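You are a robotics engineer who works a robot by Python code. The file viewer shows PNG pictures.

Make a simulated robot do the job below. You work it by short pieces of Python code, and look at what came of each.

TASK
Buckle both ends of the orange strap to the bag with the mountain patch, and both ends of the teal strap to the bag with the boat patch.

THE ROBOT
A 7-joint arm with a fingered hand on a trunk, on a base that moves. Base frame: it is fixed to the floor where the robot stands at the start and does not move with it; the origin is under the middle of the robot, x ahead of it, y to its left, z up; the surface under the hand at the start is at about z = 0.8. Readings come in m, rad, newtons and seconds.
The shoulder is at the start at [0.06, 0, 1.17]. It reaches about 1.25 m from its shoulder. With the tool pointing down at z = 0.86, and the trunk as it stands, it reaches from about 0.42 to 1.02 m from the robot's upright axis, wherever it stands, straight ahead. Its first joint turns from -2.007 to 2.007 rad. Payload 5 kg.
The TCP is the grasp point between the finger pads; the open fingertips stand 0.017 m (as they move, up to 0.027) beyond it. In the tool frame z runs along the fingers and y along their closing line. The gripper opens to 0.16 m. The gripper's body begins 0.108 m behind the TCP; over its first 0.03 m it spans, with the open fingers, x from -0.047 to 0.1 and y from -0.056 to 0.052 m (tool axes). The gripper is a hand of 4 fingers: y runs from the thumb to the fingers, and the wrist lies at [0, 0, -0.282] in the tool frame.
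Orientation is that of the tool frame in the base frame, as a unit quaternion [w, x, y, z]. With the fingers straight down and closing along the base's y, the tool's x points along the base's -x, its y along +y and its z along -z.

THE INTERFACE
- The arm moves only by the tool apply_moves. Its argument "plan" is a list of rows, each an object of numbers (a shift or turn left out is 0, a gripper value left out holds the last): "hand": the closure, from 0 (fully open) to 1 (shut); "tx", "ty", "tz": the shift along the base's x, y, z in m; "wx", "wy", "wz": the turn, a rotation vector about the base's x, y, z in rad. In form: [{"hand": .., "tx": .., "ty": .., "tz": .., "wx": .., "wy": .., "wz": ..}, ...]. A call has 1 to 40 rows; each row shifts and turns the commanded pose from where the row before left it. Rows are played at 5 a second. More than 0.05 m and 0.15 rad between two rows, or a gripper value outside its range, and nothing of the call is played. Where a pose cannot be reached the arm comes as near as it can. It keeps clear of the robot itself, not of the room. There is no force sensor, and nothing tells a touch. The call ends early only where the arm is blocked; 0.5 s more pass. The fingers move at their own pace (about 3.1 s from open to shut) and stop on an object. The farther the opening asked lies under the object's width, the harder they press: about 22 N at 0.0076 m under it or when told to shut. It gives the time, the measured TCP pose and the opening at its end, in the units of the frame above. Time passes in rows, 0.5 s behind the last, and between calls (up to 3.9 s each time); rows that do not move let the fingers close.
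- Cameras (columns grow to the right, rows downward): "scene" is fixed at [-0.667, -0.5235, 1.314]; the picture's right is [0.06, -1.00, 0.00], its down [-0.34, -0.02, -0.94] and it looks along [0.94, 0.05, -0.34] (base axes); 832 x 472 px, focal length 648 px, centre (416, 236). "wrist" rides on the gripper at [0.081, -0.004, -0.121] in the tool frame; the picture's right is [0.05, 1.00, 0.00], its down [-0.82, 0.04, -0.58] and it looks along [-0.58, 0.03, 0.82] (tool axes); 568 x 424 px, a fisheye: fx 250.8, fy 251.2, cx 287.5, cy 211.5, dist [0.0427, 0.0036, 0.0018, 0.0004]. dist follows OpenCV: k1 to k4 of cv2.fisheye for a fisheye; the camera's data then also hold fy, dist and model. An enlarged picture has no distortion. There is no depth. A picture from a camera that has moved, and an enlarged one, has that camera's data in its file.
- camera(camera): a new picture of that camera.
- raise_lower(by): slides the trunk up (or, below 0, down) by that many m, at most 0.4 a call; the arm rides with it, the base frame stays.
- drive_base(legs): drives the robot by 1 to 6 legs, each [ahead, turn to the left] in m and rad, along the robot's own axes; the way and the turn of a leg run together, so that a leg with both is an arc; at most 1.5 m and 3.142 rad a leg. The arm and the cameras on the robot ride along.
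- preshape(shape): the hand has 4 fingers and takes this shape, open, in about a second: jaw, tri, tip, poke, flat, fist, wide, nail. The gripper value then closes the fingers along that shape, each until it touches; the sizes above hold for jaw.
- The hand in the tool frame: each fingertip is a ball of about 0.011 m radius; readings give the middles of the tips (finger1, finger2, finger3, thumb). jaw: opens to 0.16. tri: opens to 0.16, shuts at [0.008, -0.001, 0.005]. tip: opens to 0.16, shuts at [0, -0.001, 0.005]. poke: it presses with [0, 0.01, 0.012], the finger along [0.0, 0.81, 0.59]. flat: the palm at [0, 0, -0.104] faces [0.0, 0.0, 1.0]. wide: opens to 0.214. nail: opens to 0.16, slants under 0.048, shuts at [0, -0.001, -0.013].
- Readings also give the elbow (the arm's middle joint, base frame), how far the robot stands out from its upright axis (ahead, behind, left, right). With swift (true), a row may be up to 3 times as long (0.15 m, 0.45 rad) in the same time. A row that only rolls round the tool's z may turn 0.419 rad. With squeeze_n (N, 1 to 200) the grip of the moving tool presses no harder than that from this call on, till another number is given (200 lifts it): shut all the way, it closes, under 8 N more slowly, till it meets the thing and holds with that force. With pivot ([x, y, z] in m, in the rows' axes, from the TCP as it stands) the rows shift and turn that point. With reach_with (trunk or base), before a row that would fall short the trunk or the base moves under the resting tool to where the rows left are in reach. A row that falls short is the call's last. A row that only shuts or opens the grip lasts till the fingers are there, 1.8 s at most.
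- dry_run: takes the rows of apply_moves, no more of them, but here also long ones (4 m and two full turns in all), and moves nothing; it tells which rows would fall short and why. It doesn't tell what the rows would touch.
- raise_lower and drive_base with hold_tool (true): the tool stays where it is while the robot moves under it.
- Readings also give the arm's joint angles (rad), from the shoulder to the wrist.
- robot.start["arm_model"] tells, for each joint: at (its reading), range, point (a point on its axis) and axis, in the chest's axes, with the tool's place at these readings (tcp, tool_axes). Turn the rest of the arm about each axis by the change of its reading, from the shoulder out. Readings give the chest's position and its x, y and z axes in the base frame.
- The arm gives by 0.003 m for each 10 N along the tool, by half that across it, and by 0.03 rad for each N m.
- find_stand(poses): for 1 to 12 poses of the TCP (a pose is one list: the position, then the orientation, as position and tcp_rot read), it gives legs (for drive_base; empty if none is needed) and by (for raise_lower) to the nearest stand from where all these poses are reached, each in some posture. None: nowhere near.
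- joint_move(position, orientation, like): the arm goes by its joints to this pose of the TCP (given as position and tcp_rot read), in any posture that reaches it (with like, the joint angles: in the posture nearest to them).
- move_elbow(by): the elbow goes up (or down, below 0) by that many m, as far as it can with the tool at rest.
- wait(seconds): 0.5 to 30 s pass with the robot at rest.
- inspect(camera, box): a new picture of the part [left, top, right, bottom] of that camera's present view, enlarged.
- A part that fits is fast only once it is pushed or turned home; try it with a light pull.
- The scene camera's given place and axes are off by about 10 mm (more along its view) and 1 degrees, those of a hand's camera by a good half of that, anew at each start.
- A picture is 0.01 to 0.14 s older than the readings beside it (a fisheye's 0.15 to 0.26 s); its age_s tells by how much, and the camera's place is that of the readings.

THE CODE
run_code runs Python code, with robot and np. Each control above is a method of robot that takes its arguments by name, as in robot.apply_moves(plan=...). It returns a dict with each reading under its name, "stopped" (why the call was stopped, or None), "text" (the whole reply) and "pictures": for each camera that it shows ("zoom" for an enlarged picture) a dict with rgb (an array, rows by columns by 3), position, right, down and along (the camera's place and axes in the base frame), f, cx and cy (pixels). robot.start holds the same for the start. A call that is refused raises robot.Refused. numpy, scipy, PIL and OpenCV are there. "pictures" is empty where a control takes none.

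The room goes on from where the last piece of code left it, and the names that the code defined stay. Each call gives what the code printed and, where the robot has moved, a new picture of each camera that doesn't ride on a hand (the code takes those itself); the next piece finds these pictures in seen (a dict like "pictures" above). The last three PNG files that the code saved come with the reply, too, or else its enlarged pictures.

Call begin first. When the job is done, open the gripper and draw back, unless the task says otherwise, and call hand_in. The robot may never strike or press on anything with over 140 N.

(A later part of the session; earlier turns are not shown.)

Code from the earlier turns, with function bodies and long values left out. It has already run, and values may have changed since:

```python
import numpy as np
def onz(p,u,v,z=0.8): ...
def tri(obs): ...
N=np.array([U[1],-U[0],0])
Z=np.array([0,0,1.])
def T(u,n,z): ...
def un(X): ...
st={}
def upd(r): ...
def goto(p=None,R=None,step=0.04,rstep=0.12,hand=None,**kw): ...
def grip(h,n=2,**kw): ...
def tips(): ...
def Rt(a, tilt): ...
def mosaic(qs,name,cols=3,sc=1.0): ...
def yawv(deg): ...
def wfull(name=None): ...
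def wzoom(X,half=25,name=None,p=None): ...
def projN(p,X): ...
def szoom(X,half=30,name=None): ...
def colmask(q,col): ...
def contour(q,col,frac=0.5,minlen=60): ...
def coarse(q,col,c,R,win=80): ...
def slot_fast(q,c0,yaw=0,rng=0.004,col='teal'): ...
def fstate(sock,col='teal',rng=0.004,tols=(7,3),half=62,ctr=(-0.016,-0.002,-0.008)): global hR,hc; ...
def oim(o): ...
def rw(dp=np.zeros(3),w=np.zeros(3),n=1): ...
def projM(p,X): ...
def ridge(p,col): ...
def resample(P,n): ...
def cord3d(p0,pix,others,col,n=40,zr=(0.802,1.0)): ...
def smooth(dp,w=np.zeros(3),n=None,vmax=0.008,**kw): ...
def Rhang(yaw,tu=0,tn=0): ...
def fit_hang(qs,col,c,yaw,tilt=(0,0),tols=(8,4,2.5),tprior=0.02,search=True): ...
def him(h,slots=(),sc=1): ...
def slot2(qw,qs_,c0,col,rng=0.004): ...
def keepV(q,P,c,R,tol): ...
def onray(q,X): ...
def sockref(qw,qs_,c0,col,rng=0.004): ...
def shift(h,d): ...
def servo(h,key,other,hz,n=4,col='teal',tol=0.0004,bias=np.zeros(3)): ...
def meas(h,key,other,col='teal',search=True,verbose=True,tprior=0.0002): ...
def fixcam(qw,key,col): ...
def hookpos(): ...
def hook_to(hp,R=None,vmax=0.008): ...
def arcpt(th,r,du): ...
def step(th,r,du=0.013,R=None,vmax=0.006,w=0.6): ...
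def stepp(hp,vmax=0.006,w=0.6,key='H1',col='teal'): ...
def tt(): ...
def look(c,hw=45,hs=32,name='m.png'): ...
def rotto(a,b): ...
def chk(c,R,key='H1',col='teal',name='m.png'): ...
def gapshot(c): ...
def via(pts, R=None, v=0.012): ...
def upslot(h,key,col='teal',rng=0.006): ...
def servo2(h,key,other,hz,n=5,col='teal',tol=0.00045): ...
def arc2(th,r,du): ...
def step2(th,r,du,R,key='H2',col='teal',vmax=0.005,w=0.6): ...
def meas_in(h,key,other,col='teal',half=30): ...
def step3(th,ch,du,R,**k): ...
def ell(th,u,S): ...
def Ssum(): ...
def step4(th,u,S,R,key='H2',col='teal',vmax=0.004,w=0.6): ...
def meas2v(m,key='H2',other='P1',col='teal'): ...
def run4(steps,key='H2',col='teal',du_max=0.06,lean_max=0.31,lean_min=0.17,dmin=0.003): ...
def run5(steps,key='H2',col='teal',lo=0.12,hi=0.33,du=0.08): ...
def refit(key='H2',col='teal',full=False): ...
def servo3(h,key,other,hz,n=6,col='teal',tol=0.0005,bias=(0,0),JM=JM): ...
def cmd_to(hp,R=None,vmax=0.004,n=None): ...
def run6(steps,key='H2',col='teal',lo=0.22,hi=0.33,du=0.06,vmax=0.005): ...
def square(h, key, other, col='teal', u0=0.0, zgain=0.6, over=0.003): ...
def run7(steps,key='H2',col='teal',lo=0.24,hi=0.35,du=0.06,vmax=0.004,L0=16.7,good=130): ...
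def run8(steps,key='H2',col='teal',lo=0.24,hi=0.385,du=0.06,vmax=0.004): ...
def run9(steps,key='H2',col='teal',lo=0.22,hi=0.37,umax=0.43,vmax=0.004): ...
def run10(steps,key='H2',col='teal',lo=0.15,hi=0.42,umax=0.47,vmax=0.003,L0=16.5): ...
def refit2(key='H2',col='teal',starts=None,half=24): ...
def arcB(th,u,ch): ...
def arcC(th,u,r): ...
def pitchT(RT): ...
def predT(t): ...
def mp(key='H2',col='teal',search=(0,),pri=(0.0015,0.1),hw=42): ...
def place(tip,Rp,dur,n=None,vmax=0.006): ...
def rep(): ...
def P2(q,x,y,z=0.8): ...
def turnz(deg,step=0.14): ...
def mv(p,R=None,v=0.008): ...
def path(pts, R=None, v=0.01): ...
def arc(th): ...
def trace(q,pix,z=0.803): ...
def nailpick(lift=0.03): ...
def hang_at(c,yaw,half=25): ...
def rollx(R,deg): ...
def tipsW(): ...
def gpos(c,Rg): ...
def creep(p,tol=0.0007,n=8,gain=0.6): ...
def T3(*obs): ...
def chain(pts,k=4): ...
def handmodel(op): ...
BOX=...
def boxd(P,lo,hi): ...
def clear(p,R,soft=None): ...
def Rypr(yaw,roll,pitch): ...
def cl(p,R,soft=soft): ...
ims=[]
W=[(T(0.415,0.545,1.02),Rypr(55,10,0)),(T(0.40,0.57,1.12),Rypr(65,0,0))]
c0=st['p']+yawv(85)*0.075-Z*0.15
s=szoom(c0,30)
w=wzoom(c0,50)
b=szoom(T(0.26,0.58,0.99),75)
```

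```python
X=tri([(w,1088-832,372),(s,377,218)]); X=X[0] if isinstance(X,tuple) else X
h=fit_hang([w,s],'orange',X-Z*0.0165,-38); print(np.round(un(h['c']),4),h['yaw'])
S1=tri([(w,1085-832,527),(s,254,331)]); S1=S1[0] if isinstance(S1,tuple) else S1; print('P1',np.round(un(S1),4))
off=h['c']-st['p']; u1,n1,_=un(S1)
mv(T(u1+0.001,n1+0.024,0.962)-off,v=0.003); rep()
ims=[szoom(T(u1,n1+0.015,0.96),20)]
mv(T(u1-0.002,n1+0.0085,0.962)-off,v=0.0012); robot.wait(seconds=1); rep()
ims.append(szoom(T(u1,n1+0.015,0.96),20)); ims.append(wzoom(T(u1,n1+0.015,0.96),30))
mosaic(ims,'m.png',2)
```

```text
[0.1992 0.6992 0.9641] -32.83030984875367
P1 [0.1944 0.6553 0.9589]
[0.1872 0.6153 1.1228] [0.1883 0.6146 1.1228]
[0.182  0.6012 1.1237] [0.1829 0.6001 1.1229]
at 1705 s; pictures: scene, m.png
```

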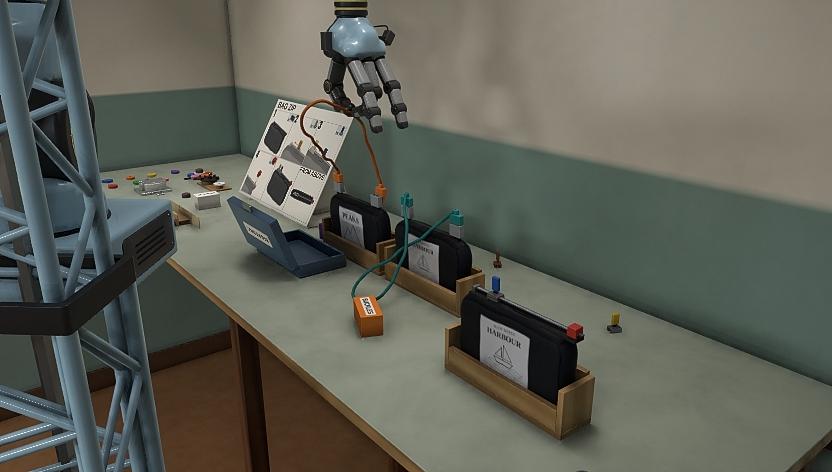

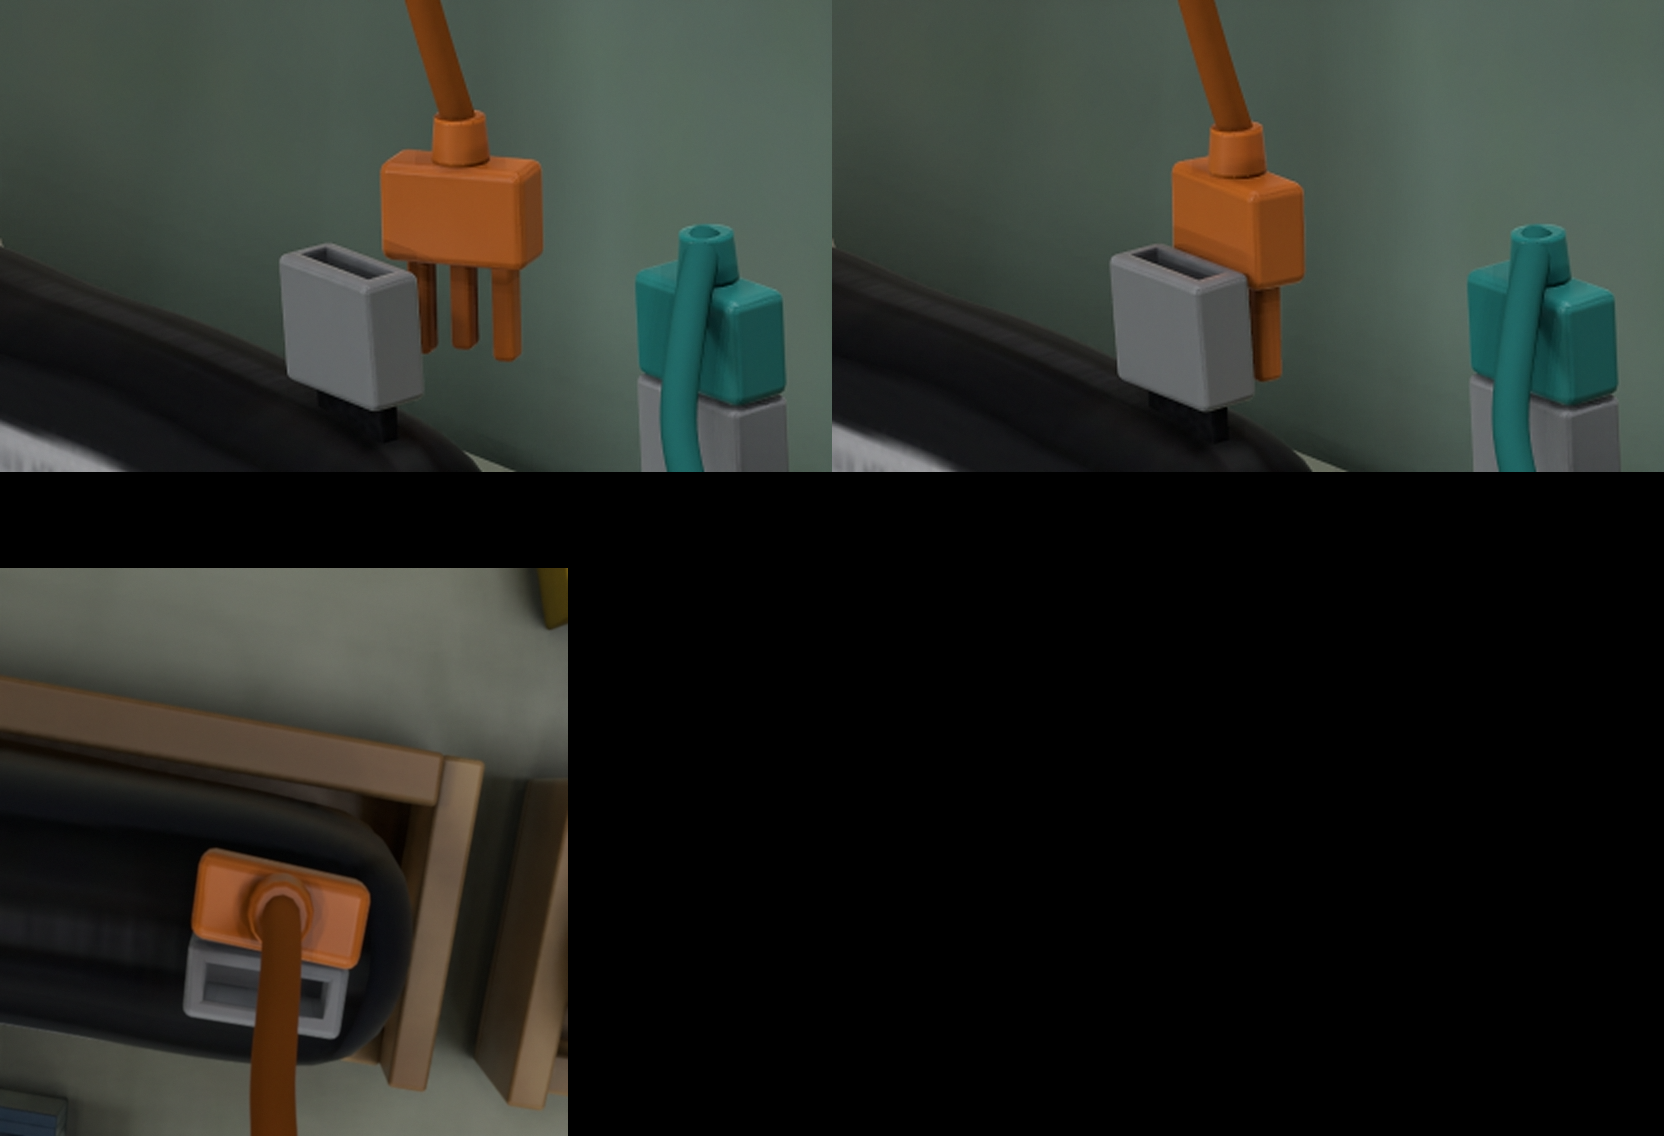

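```python
mv(st['p']+N*0.008,v=0.001); robot.wait(seconds=0.5)
mv(st['p']+N*0.03,v=0.003)
for p,R in [(T(0.245,0.64,1.06),Rypr(78,0,0)),(T(0.248,0.625,1.0),Rypr(75,15,0)),(T(0.25,0.61,0.96),Rypr(72,24,0)),(T(0.25,0.605,0.938),Rypr(72,24,0))]: cl(p,R,None)
path([T(0.23,0.645,1.10),T(0.245,0.642,1.06)],Rypr(78,0,0),v=0.005); robot.wait(seconds=0.6); rep()
a=szoom(T(0.26,0.58,0.97),65)
mv(T(0.248,0.628,1.005),Rypr(75,15,0),v=0.004); robot.wait(seconds=0.6); rep(); print(np.round(tips()[[1,3]],4).tolist())
b=szoom(T(0.26,0.58,0.95),65); q=wfull('w.png')
mosaic([a,b],'m.png',2)
```

```text
[0.245 0.64  1.06 ] [('H2', 66, 'spare'), ('P2', 83, 'thumb'), ('P1', 91, 'spare'), ('bag', 114, 'spare')]
[0.248 0.625 1.   ] [('P2', 35, 'thumb'), ('H2', 48, 'spare'), ('P1', 52, 'mid'), ('bag', 63, 'thumb')]
[0.25 0.61 0.96] [('P1', 26, 'spare'), ('bag', 36, 'thumb'), ('P2', 45, 'thumb'), ('H2', 46, 'spare')]
[0.25  0.605 0.938] [('P1', 5, 'spare'), ('bag', 28, 'mid'), ('H2', 38, 'spare'), ('P2', 41, 'cam')]
[0.2451 0.6429 1.0599] [0.2455 0.6423 1.0588]
[0.2484 0.6278 1.005 ] [0.2492 0.6271 1.0049]
[[-0.0004, 0.0092, -0.0116], [0.0006, -0.0143, -0.0138]]
at 1726 s; pictures: scene, w.png, m.png
```

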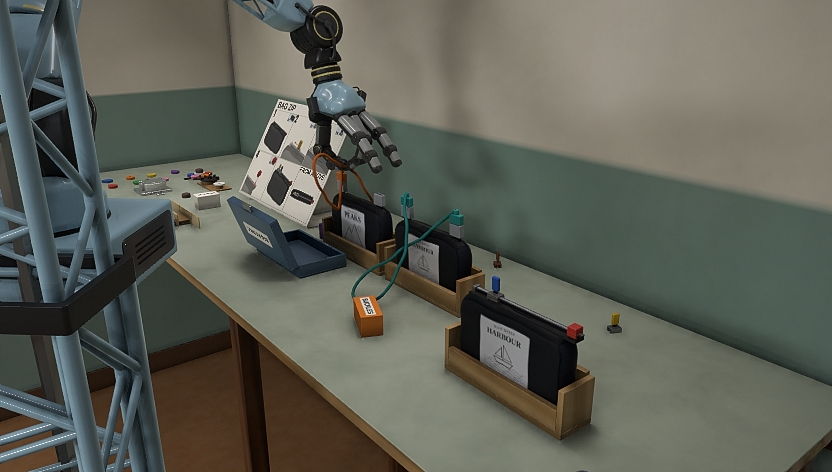

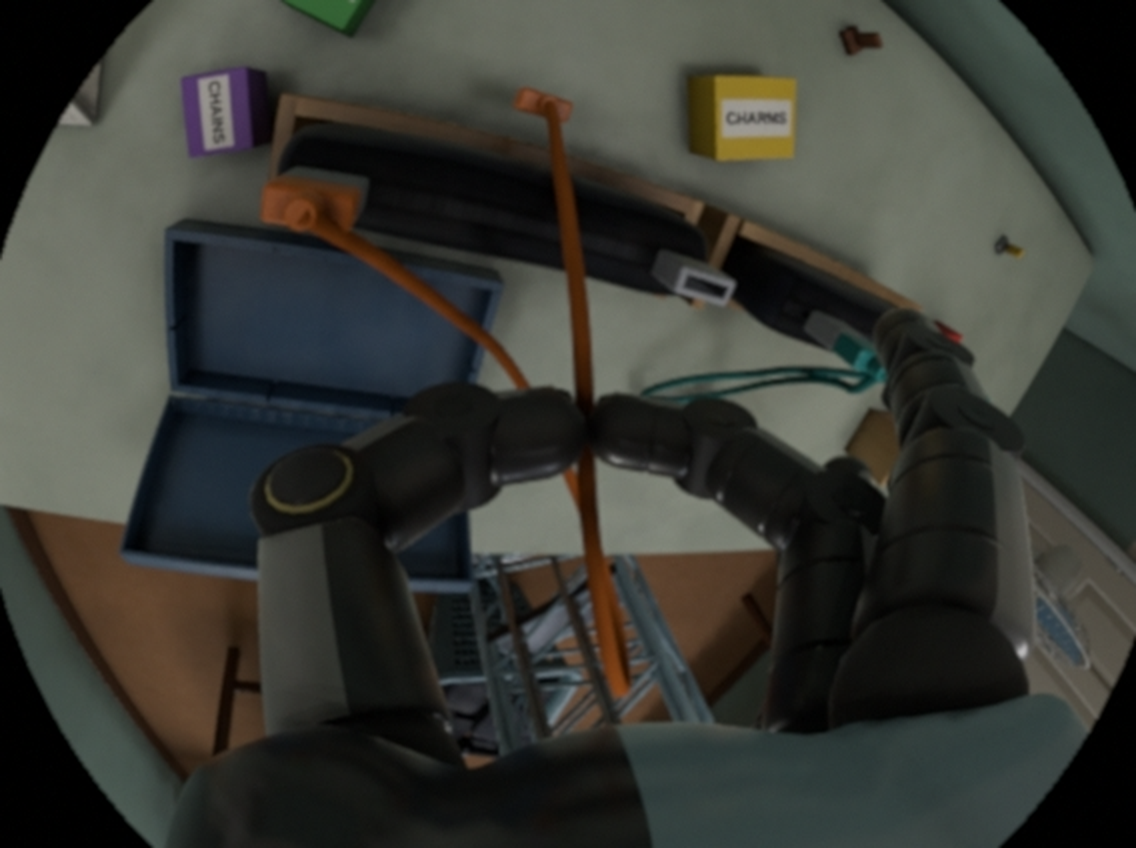

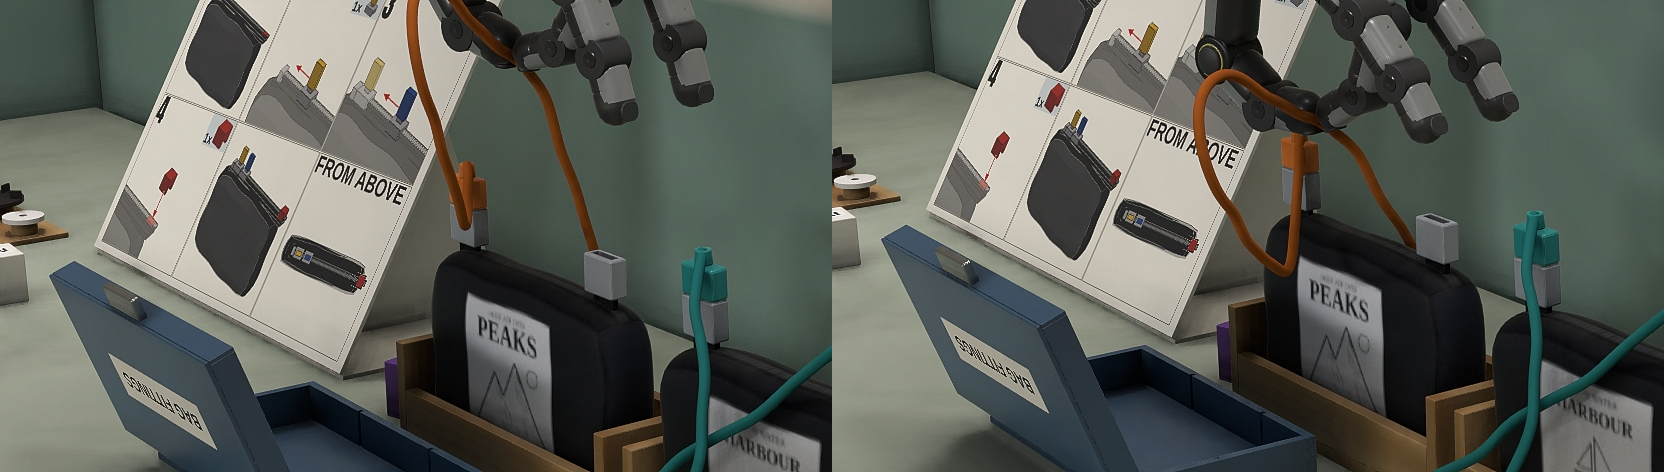

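```python
W=[(T(0.246,0.612,0.972),Rypr(76,24,0)),(T(0.244,0.598,0.942),Rypr(78,26,0))]
ok=True
for p,R in W:
    cl(p,R,None); ok&=min(v[0] for v in clear(p,R).values())>0.008
ims=[]
if ok:
    for p,R in W:
        mv(p,R,v=0.003); robot.wait(seconds=0.6); rep(); print(np.round(tips()[[1,3]],4).tolist())
        ims.append(szoom(T(0.26,0.60,0.93),60))
    q=wfull('w.png'); mosaic(ims,'m.png',2)
```

```text
[0.246 0.612 0.972] [('P2', 40, 'thumb'), ('P1', 40, 'spare'), ('bag', 40, 'thumb'), ('H2', 49, 'spare')]
[0.244 0.598 0.942] [('P1', 18, 'spare'), ('H2', 32, 'spare'), ('bag', 35, 'thumb'), ('P2', 43, 'cam')]
[0.2457 0.6128 0.9722] [0.2464 0.6117 0.9718]
[[-0.0004, 0.0092, -0.0116], [0.0006, -0.0143, -0.0138]]
[0.2431 0.5971 0.9419] [0.2438 0.5966 0.9416]
[[-0.0004, 0.0092, -0.0116], [0.0006, -0.0143, -0.0138]]
at 1736 s; pictures: scene, w.png, m.png
```

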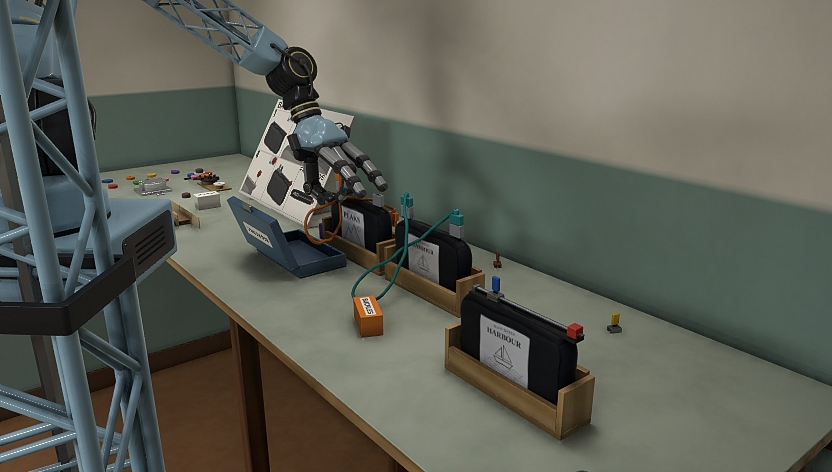

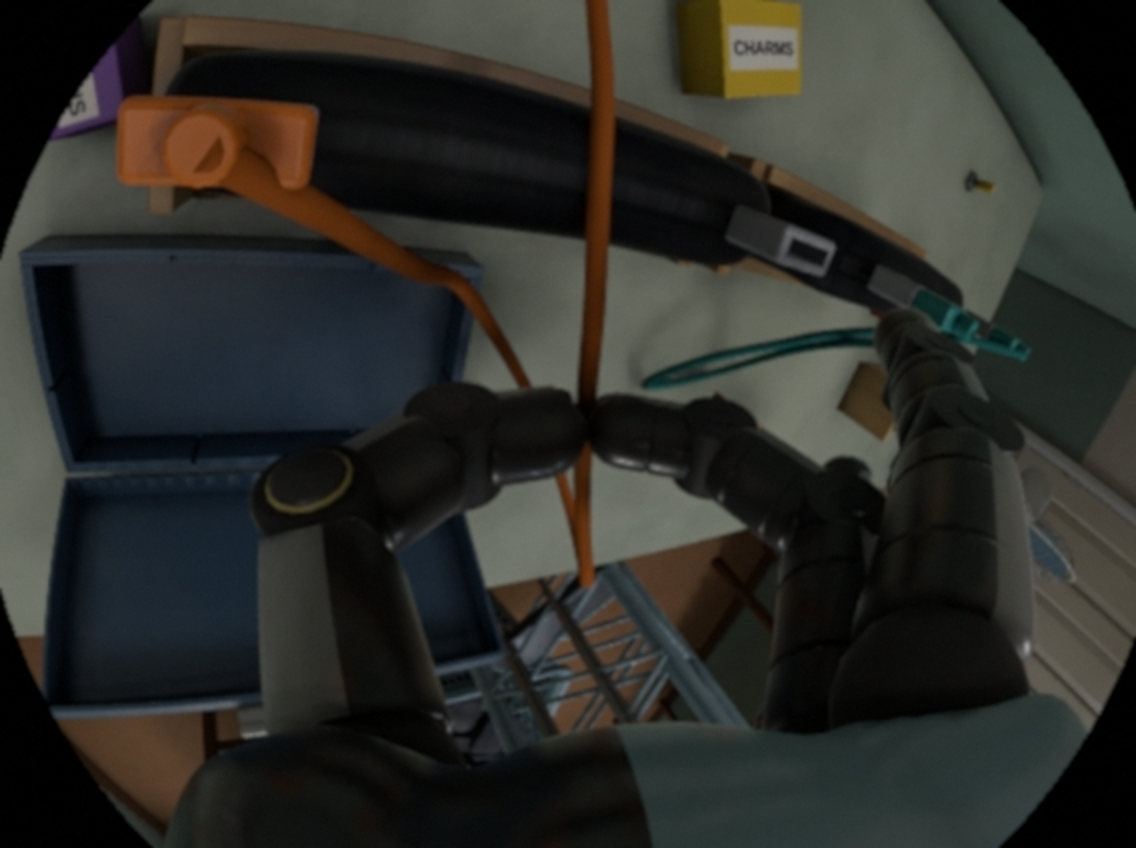

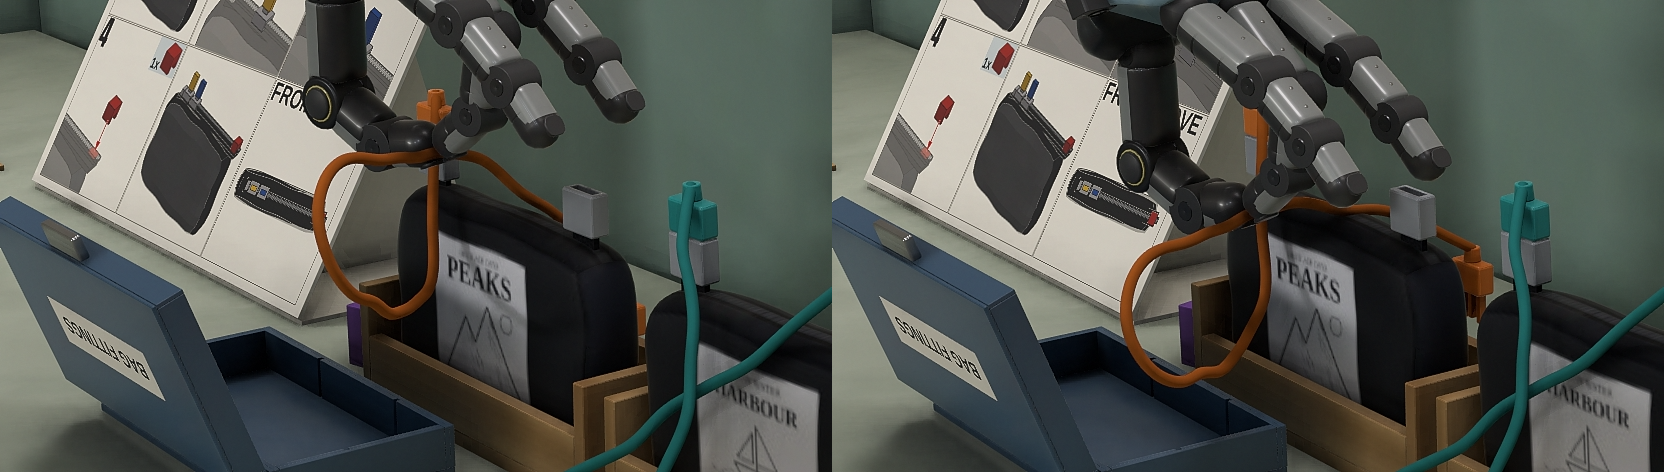

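```python
p=st['p']-Z*0.008-N*0.002; cl(p,st['R'],None)
mv(p,v=0.002); rep()
for h_ in (0.97,0.94,0.90,0.85): grip(h_,2,squeeze_n=4)
robot.wait(seconds=1.5); rep()
a=szoom(T(0.26,0.61,0.92),55); q1=wfull()
mosaic([a,wzoom(st['p'],100)],'m.png',2)
```

```text
[0.243 0.595 0.934] [('P1', 13, 'spare'), ('H2', 29, 'spare'), ('bag', 31, 'spare'), ('P2', 35, 'cam')]
[0.2434 0.5975 0.9348] [0.2436 0.5954 0.934 ]
[0.2435 0.5975 0.9349] [0.2437 0.5954 0.934 ]
at 1745 s; pictures: scene, m.png
```

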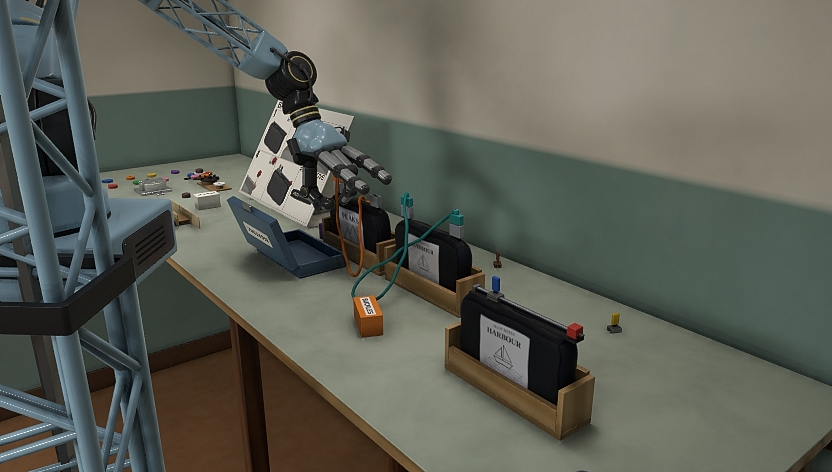

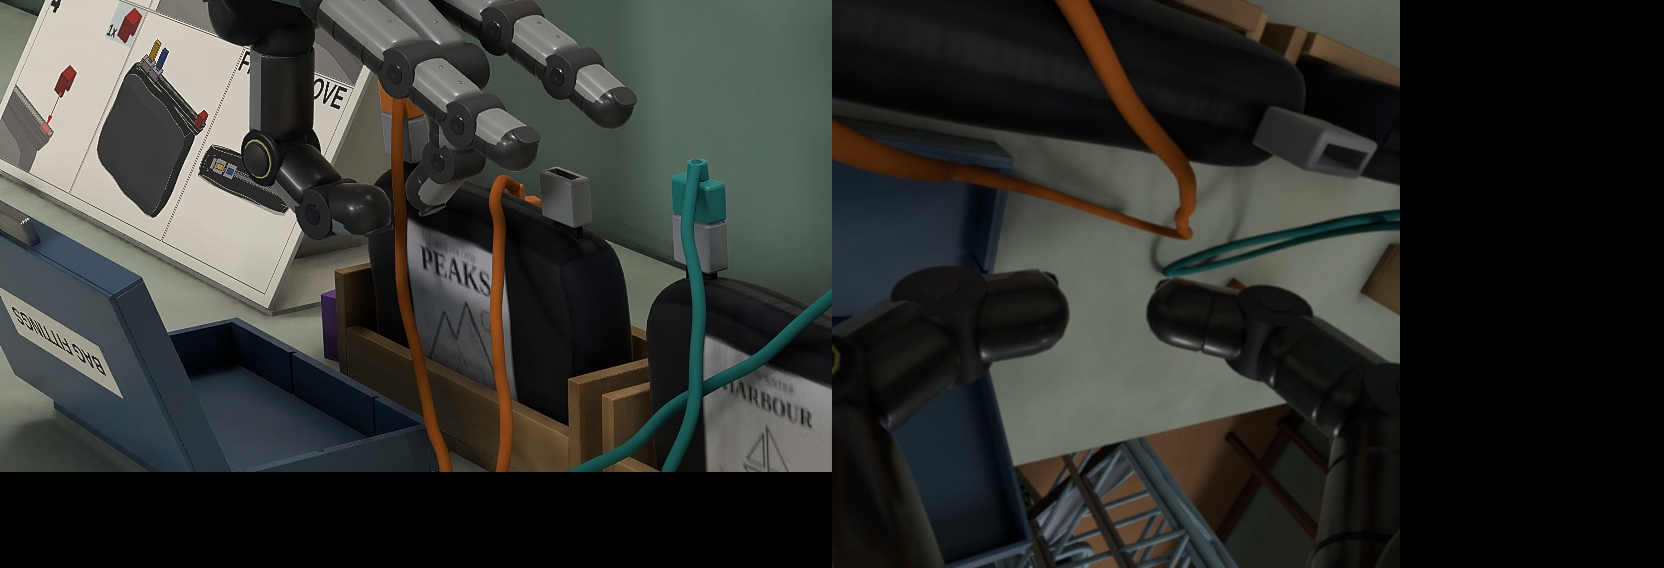

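```python
p=st['p']+Z*0.05-N*0.01; cl(p,st['R'],None)
mv(p,v=0.005)
mv(T(0.26,0.66,1.06),Rypr(80,0,0),v=0.008); robot.wait(seconds=0.8); rep()
q=wfull('w.png'); b=szoom(T(0.26,0.64,0.90),50,'s.png')
```

```text
[0.243 0.587 0.985] [('H2', 55, 'spare'), ('P1', 58, 'spare'), ('P2', 63, 'thumb'), ('bag', 65, 'thumb')]
[0.2602 0.6597 1.0618] [0.2608 0.6596 1.0608]
at 1755 s; pictures: scene, w.png, s.png
```

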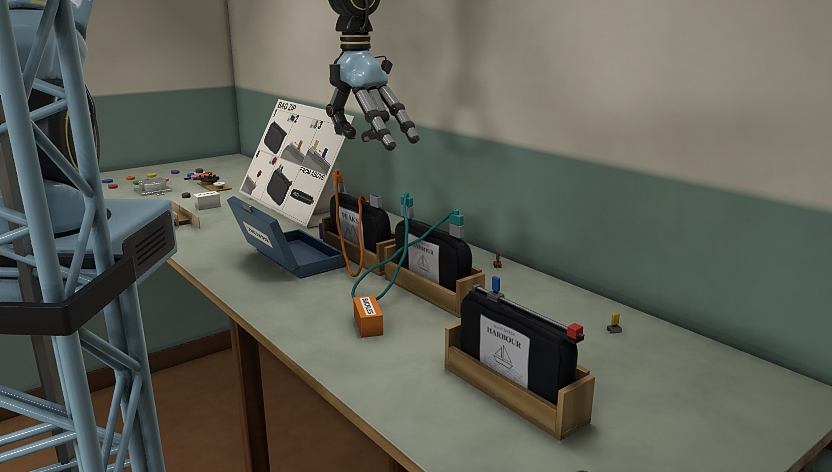

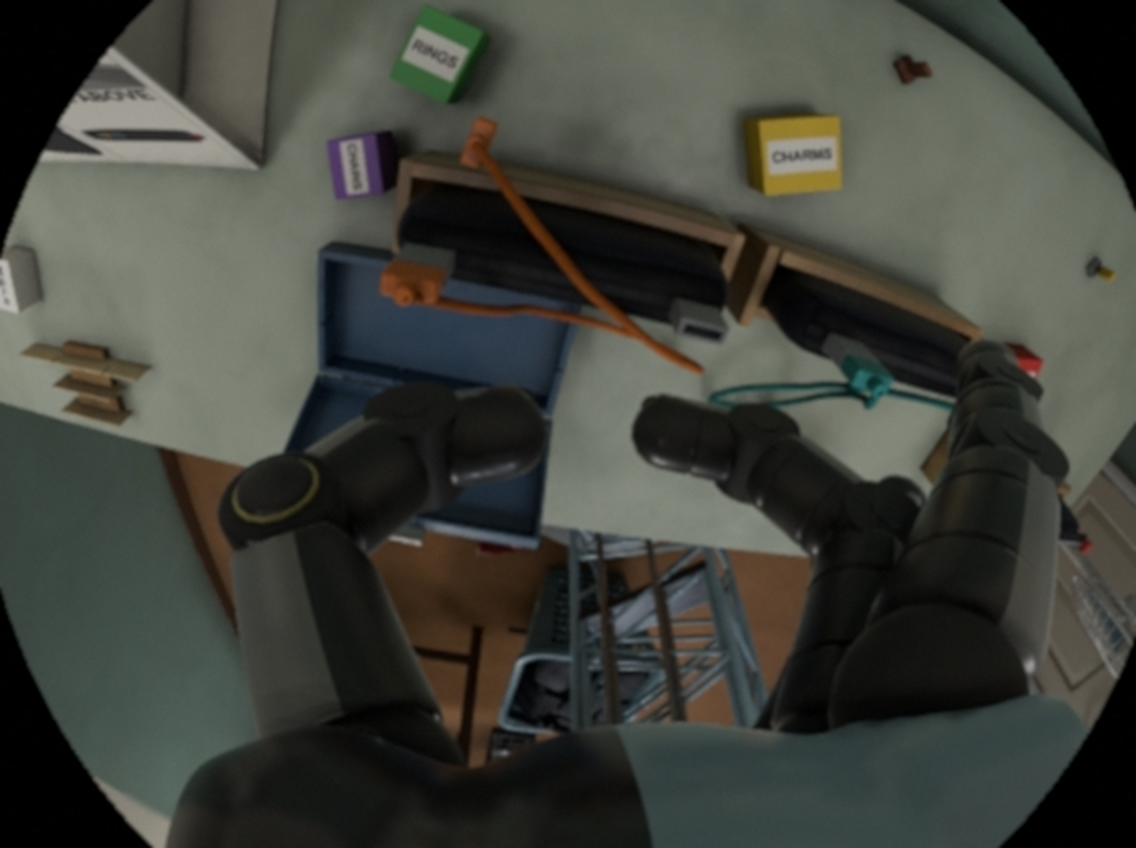

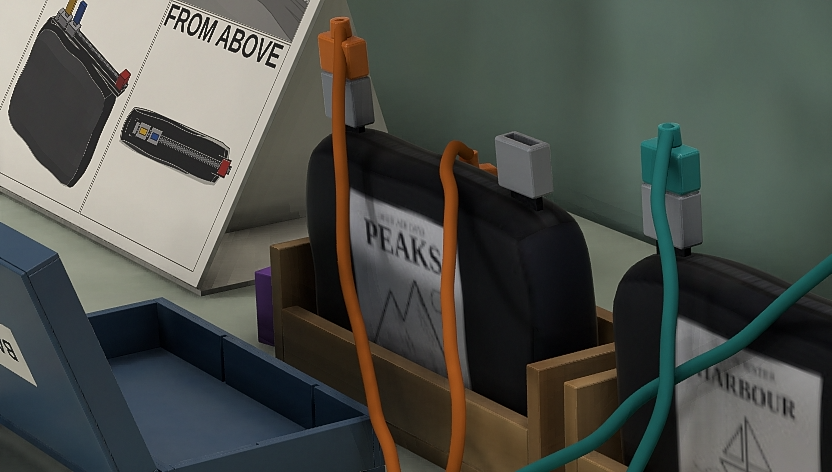

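```python
cg=onz(q,479/2,143/2,0.90); print(np.round(un(cg),3))
wA=wzoom(cg,30)
upd(robot.preshape(shape='tip')); grip(0.74,3,squeeze_n=7)
goto(T(0.29,0.69,1.06),Rt(yawv(0),0),step=0.03,rstep=0.12); robot.wait(seconds=0.6); rep()
wB=wzoom(cg,40)
goto(T(0.32,0.72,1.04),Rt(yawv(-80),0),step=0.03,rstep=0.12); robot.wait(seconds=0.6); rep()
wC=wzoom(cg,40)
mosaic([wA,wB,wC],'m.png',2)
```

```text
[0.328 0.712 0.9  ]
goto err [ 0.0017 -0.0025 -0.0007] 0.002995106348679403
[0.2896 0.693  1.0593] [0.2893 0.692  1.0586]
[0.3186 0.7202 1.0392] [0.319  0.7193 1.0386]
at 1767 s; pictures: scene, m.png
```

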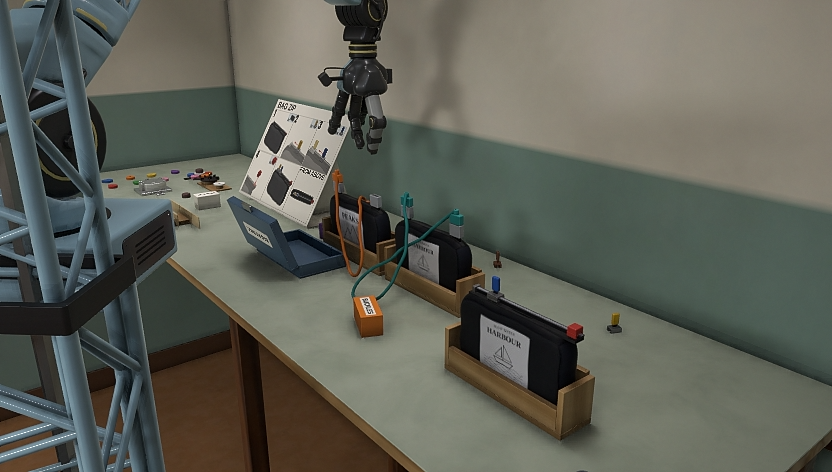

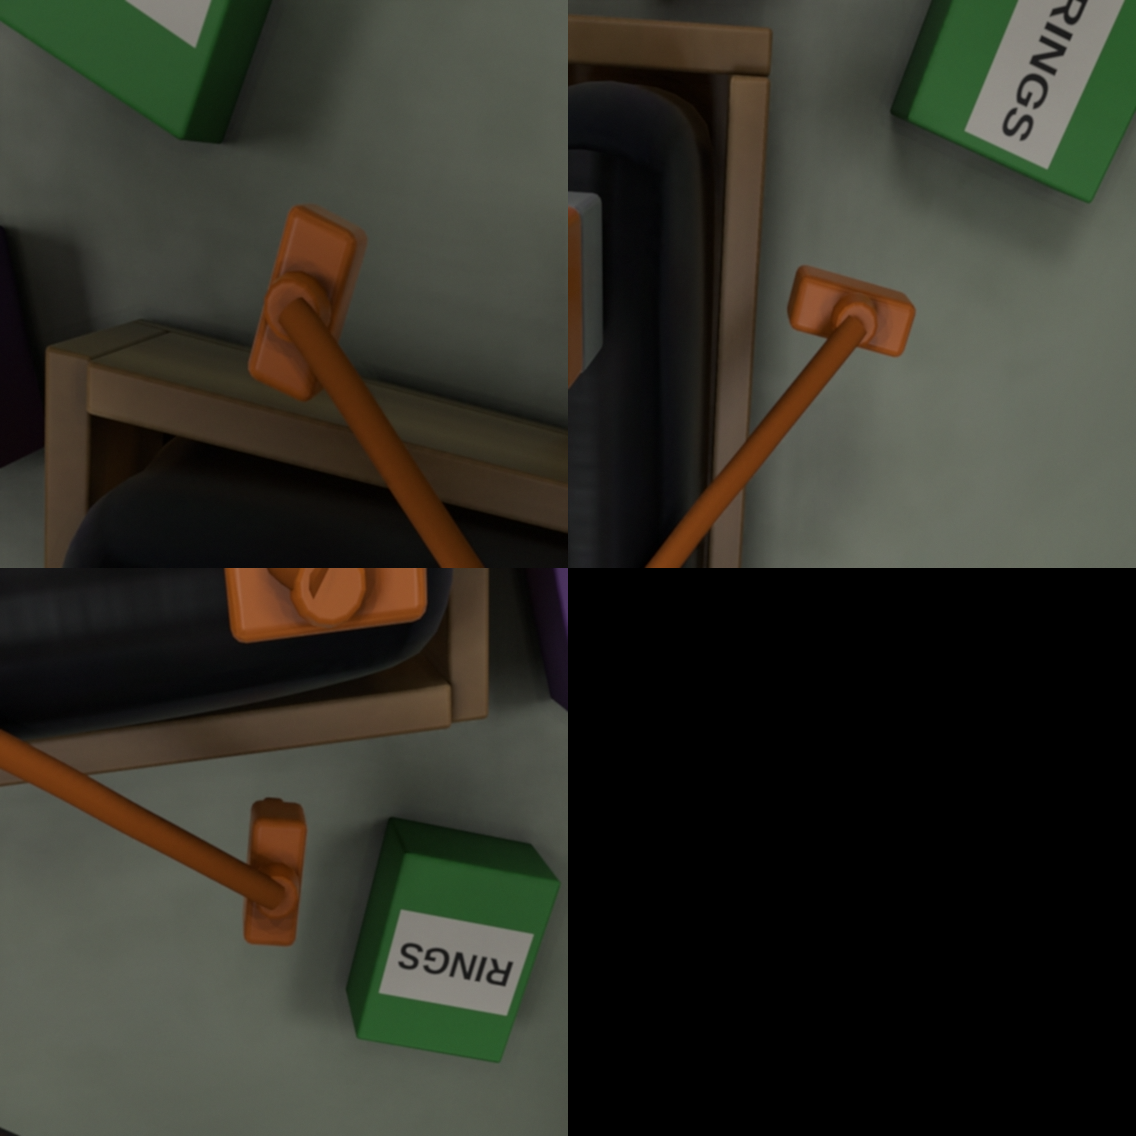

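```python
X=tri([(wA,293,303),(wB,856-568,322),(wC,278,896-568)]); X=X[0] if isinstance(X,tuple) else X; print(np.round(un(X),4))
h=fit_hang([wA,wB,wC],'orange',X-Z*0.0165,100); print(np.round(un(h['c']),4),h['yaw'],h['tilt'],h['mad'])
def tipmodel(op):
    d=op
    S=[]
    S+=[(p,r,'mid') for p,r in chain([((0,0.010+d,0.006),0.0115),((0,0.032+d,-0.014),0.012),((0,0.055+d*0.6,-0.055),0.013),((0,0.036,-0.109),0.014)])]
    S+=[(p,r,'thumb') for p,r in chain([((0,-0.013-d,0.004),0.0135),((0,-0.026-d,-0.018),0.015),((0,-0.045-d*0.7,-0.058),0.020),((0,-0.029,-0.112),0.017)])]
    for x in (-0.03,0.03):
        for pts in ([((x,0.124,-0.015),0.0115),((x,0.117,-0.04),0.013),((x,0.095,-0.075),0.013),((x,0.036,-0.109),0.014)],[((x,0.097,0.003),0.0115),((x,0.0995,-0.024),0.013),((x,0.087,-0.063),0.013),((x,0.036,-0.109),0.014)]):
            S+=[(p,r,'spare') for p,r in chain(pts)]
    return S+[s_ for s_ in handmodel(0) if s_[2] in('palm','cam')]
HM=tipmodel(0.005)+tipmodel(0.016)
HP=np.array([s_[0] for s_ in HM]); HR=np.array([s_[1] for s_ in HM]); HN=[s_[2] for s_ in HM]
BOX['rings']=((0.335,0.72,0.7),(0.395,0.785,0.85)); BOX['P2']=((0.325,0.645,0.9),(0.352,0.665,0.99))
Rg=Rt(yawv(h['yaw']+180),0)
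cl(gpos(h['c'],Rg),Rg,None)
mosaic(list(him(h)),'m.png',2)
```

```text
[0.3271 0.7142 0.914 ]
[0.3267 0.7136 0.9027] 101.24629379824468 [ 0.0102 -0.0831] 0.24955891361239413
[0.328 0.714 0.909] [('bag', 5, 'thumb'), ('P2', 27, 'cam'), ('cend', 37, 'mid'), ('rings', 42, 'mid')]
at 1767 s; pictures: m.png
```

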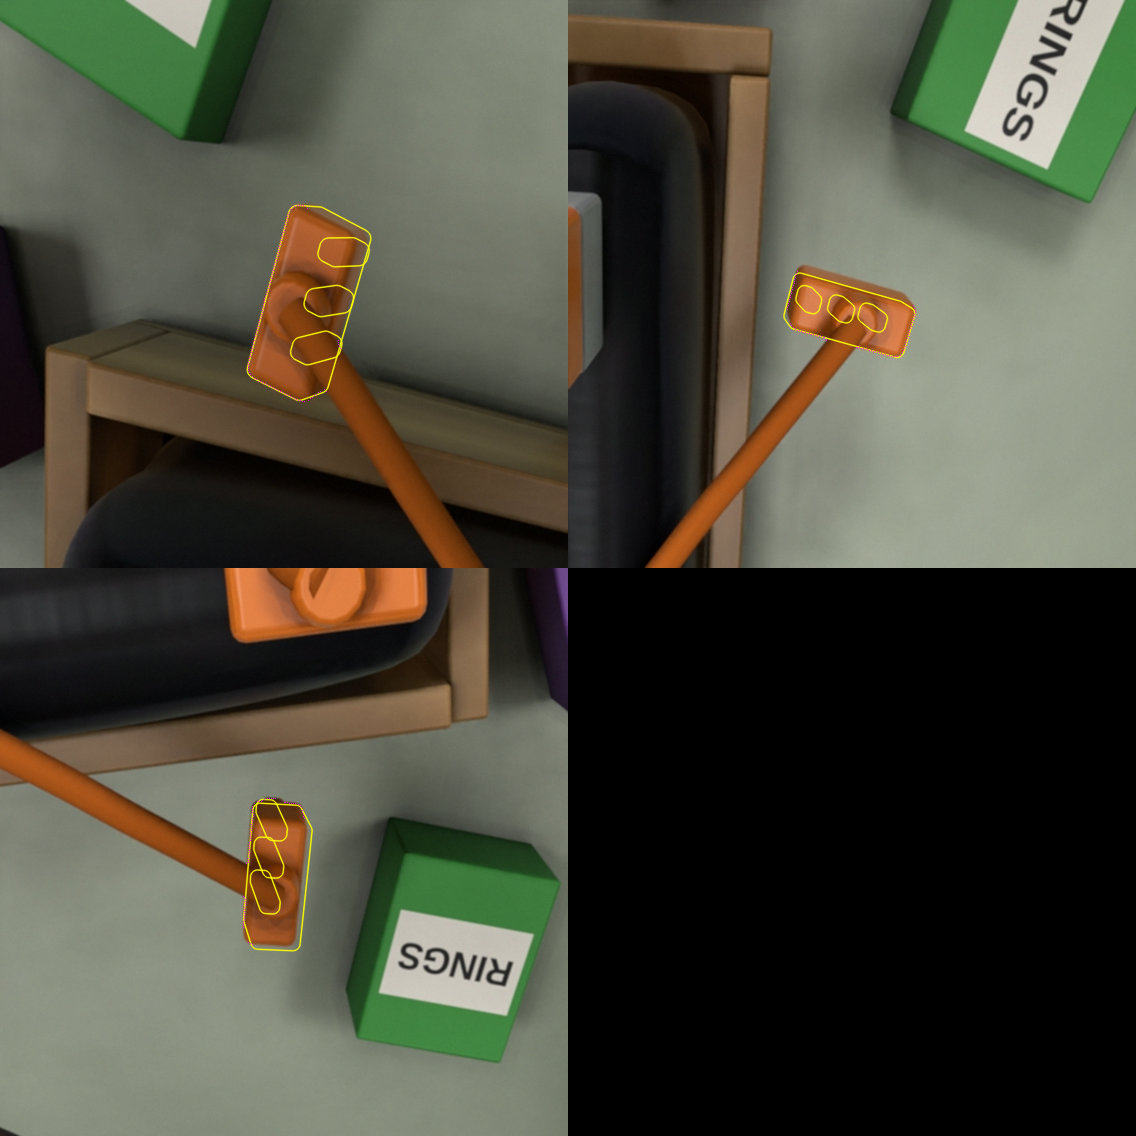

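```python
grip(0.78,2,squeeze_n=7)
Rg=Rt(yawv(269),0)
c0=T(0.327,0.714,0.899)
cl(gpos(c0,Rg),Rg,None)
mv(gpos(c0,Rg)+Z*0.07+N*0.003,Rg,v=0.008); robot.wait(seconds=0.6); rep()
wD=wzoom(c0,35)
mv(gpos(c0,Rg)+Z*0.035+N*0.003,Rg,v=0.006); robot.wait(seconds=0.6); rep()
wE=wzoom(c0,35)
h=fit_hang([wA,wB,wD,wE],'orange',c0,101,tprior=0.0005,search=False); print(np.round(un(h['c']),4),h['yaw'],h['tilt'],h['mad'])
mosaic(list(him(h)),'m.png',2)
```

```text
[0.328 0.714 0.906] [('bag', 13, 'thumb'), ('P2', 19, 'spare'), ('cend', 31, 'mid'), ('rings', 39, 'mid')]
[0.3284 0.7156 0.9752] [0.3281 0.7163 0.9751]
[0.3272 0.7185 0.9413] [0.3271 0.7183 0.9406]
[0.3274 0.7132 0.8995] 98.82447984902173 [-0.0001 -0.007 ] 0.7979715889894461
at 1775 s; pictures: scene, m.png
```

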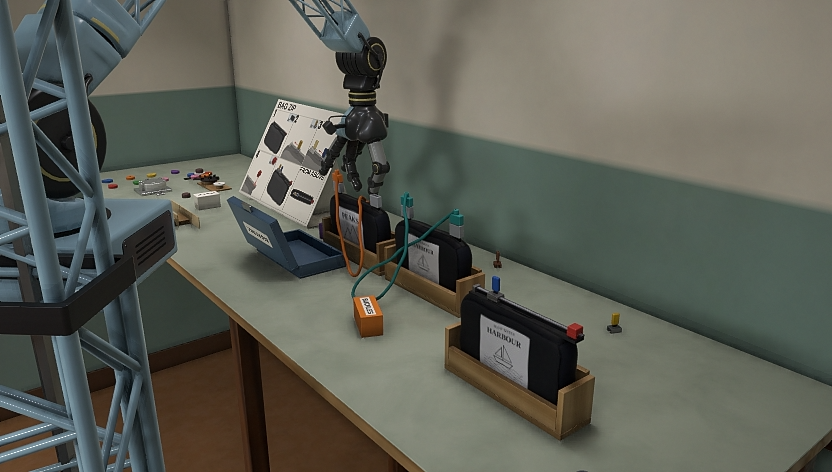

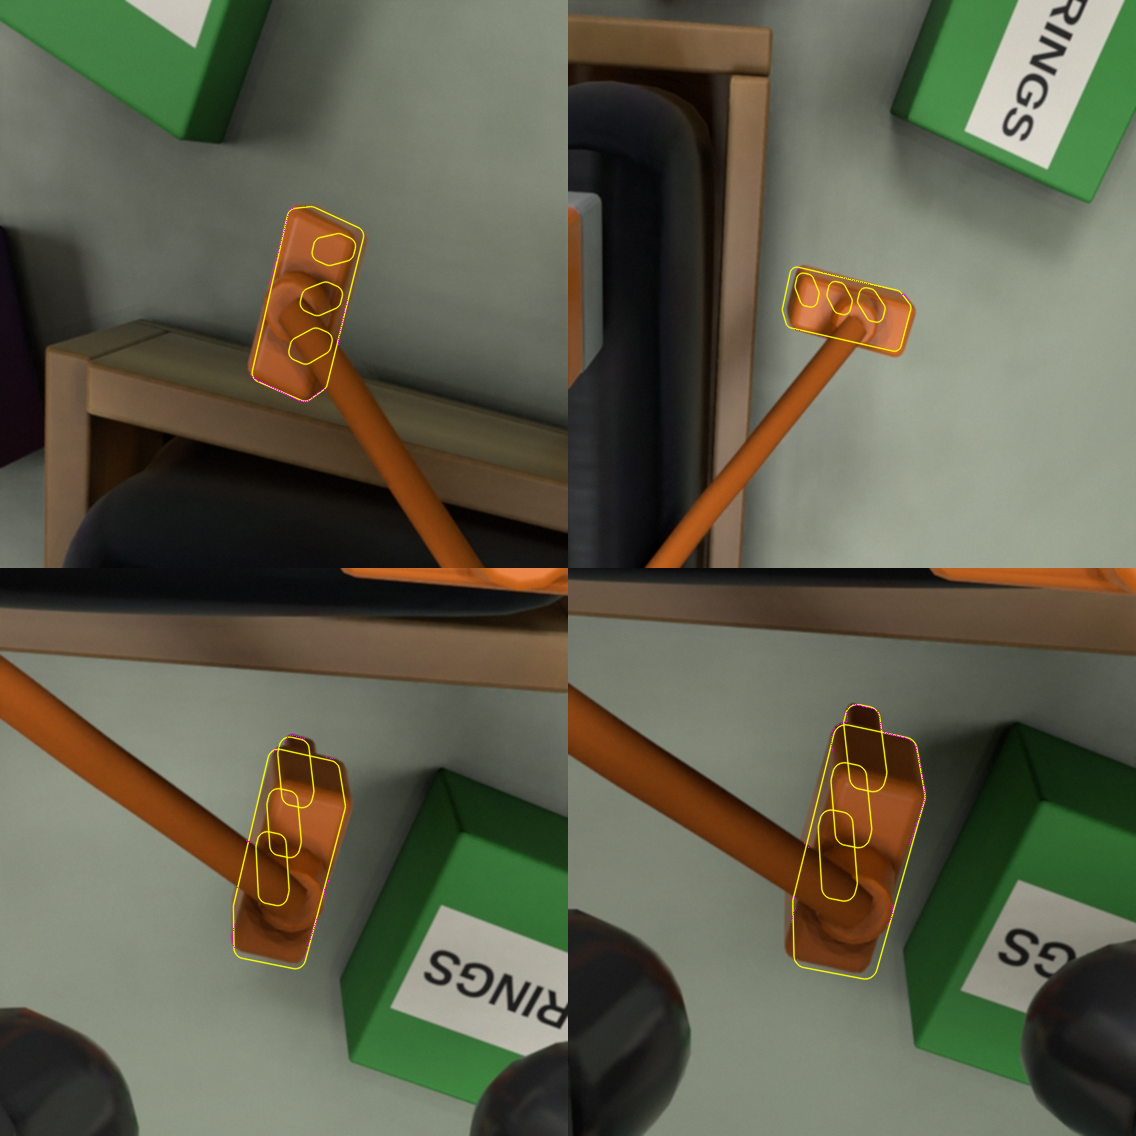

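```python
sZ=szoom(h['c']+Z*0.015,10)
from PIL import Image, ImageDraw
im=Image.fromarray(sZ['rgb']).convert('RGB'); dr_=ImageDraw.Draw(im)
wv=yawv(h['yaw']); tv=yawv(h['yaw']+90)
for dz,col_ in ((0,'yellow'),):
    pts=[h['c']+Z*(0.0087+dz)+wv*0.01315*a_+tv*0.0053*b_ for a_,b_ in ((1,1),(1,-1),(-1,-1),(-1,1),(1,1))]
    uv=projN(sZ,np.array(pts))[0]; dr_.line([tuple(p) for p in uv],fill=col_)
uv=projN(sZ,np.array([h['c']+Z*0.0165,h['c']+Z*0.0065]))[0]; print(uv)
im.save('s.png')
```

```text
[[418.4301 229.7607]
 [420.3779 297.7938]]
at 1775 s; pictures: s.png
```

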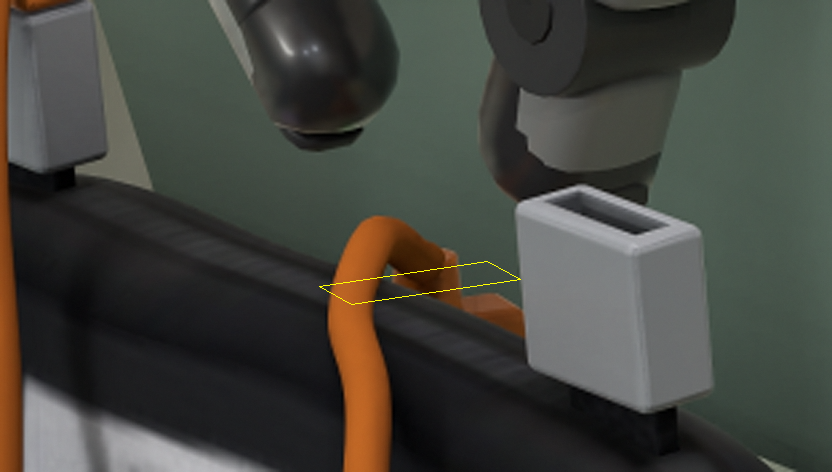

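```python
c0=T(0.3274,0.715,0.895)
Rg=Rt(yawv(271),0)
cl(gpos(c0,Rg),Rg,None)
mv(gpos(c0,Rg)+N*0.003+Z*0.008,Rg,v=0.004)
mv(gpos(c0,Rg),Rg,v=0.002); robot.wait(seconds=0.6); rep()
print(np.round(st['R'].T@(c0-st['p']),4))
wF=wzoom(c0,40); sZ=szoom(c0+Z*0.02,15)
hh=dict(h); hh['c']=c0
h2=fit_hang([wF],'orange',c0,99,tprior=0.0005,search=False); print(np.round(un(h2['c']),4),h2['yaw'])
print(projN(wF,np.array([c0]))[0], projN(wF,np.array([st['p']+st['R']@t for t in tips()[[1,3]]]))[0])
mosaic([wF,sZ]+list(him(h2)),'m.png',2)
```

```text
[0.328 0.715 0.902] [('bag', 13, 'thumb'), ('P2', 18, 'spare'), ('cend', 29, 'mid'), ('rings', 35, 'mid')]
[0.3283 0.7153 0.9005] [0.3285 0.7149 0.9   ]
[ 0.0003 -0.0009  0.0055]
[0.3273 0.7137 0.8956] 102.12090586975347
[[282.265  285.5979]] [[512.5447 294.1225]
 [ 30.5151 291.3952]]
at 1781 s; pictures: scene, m.png
```

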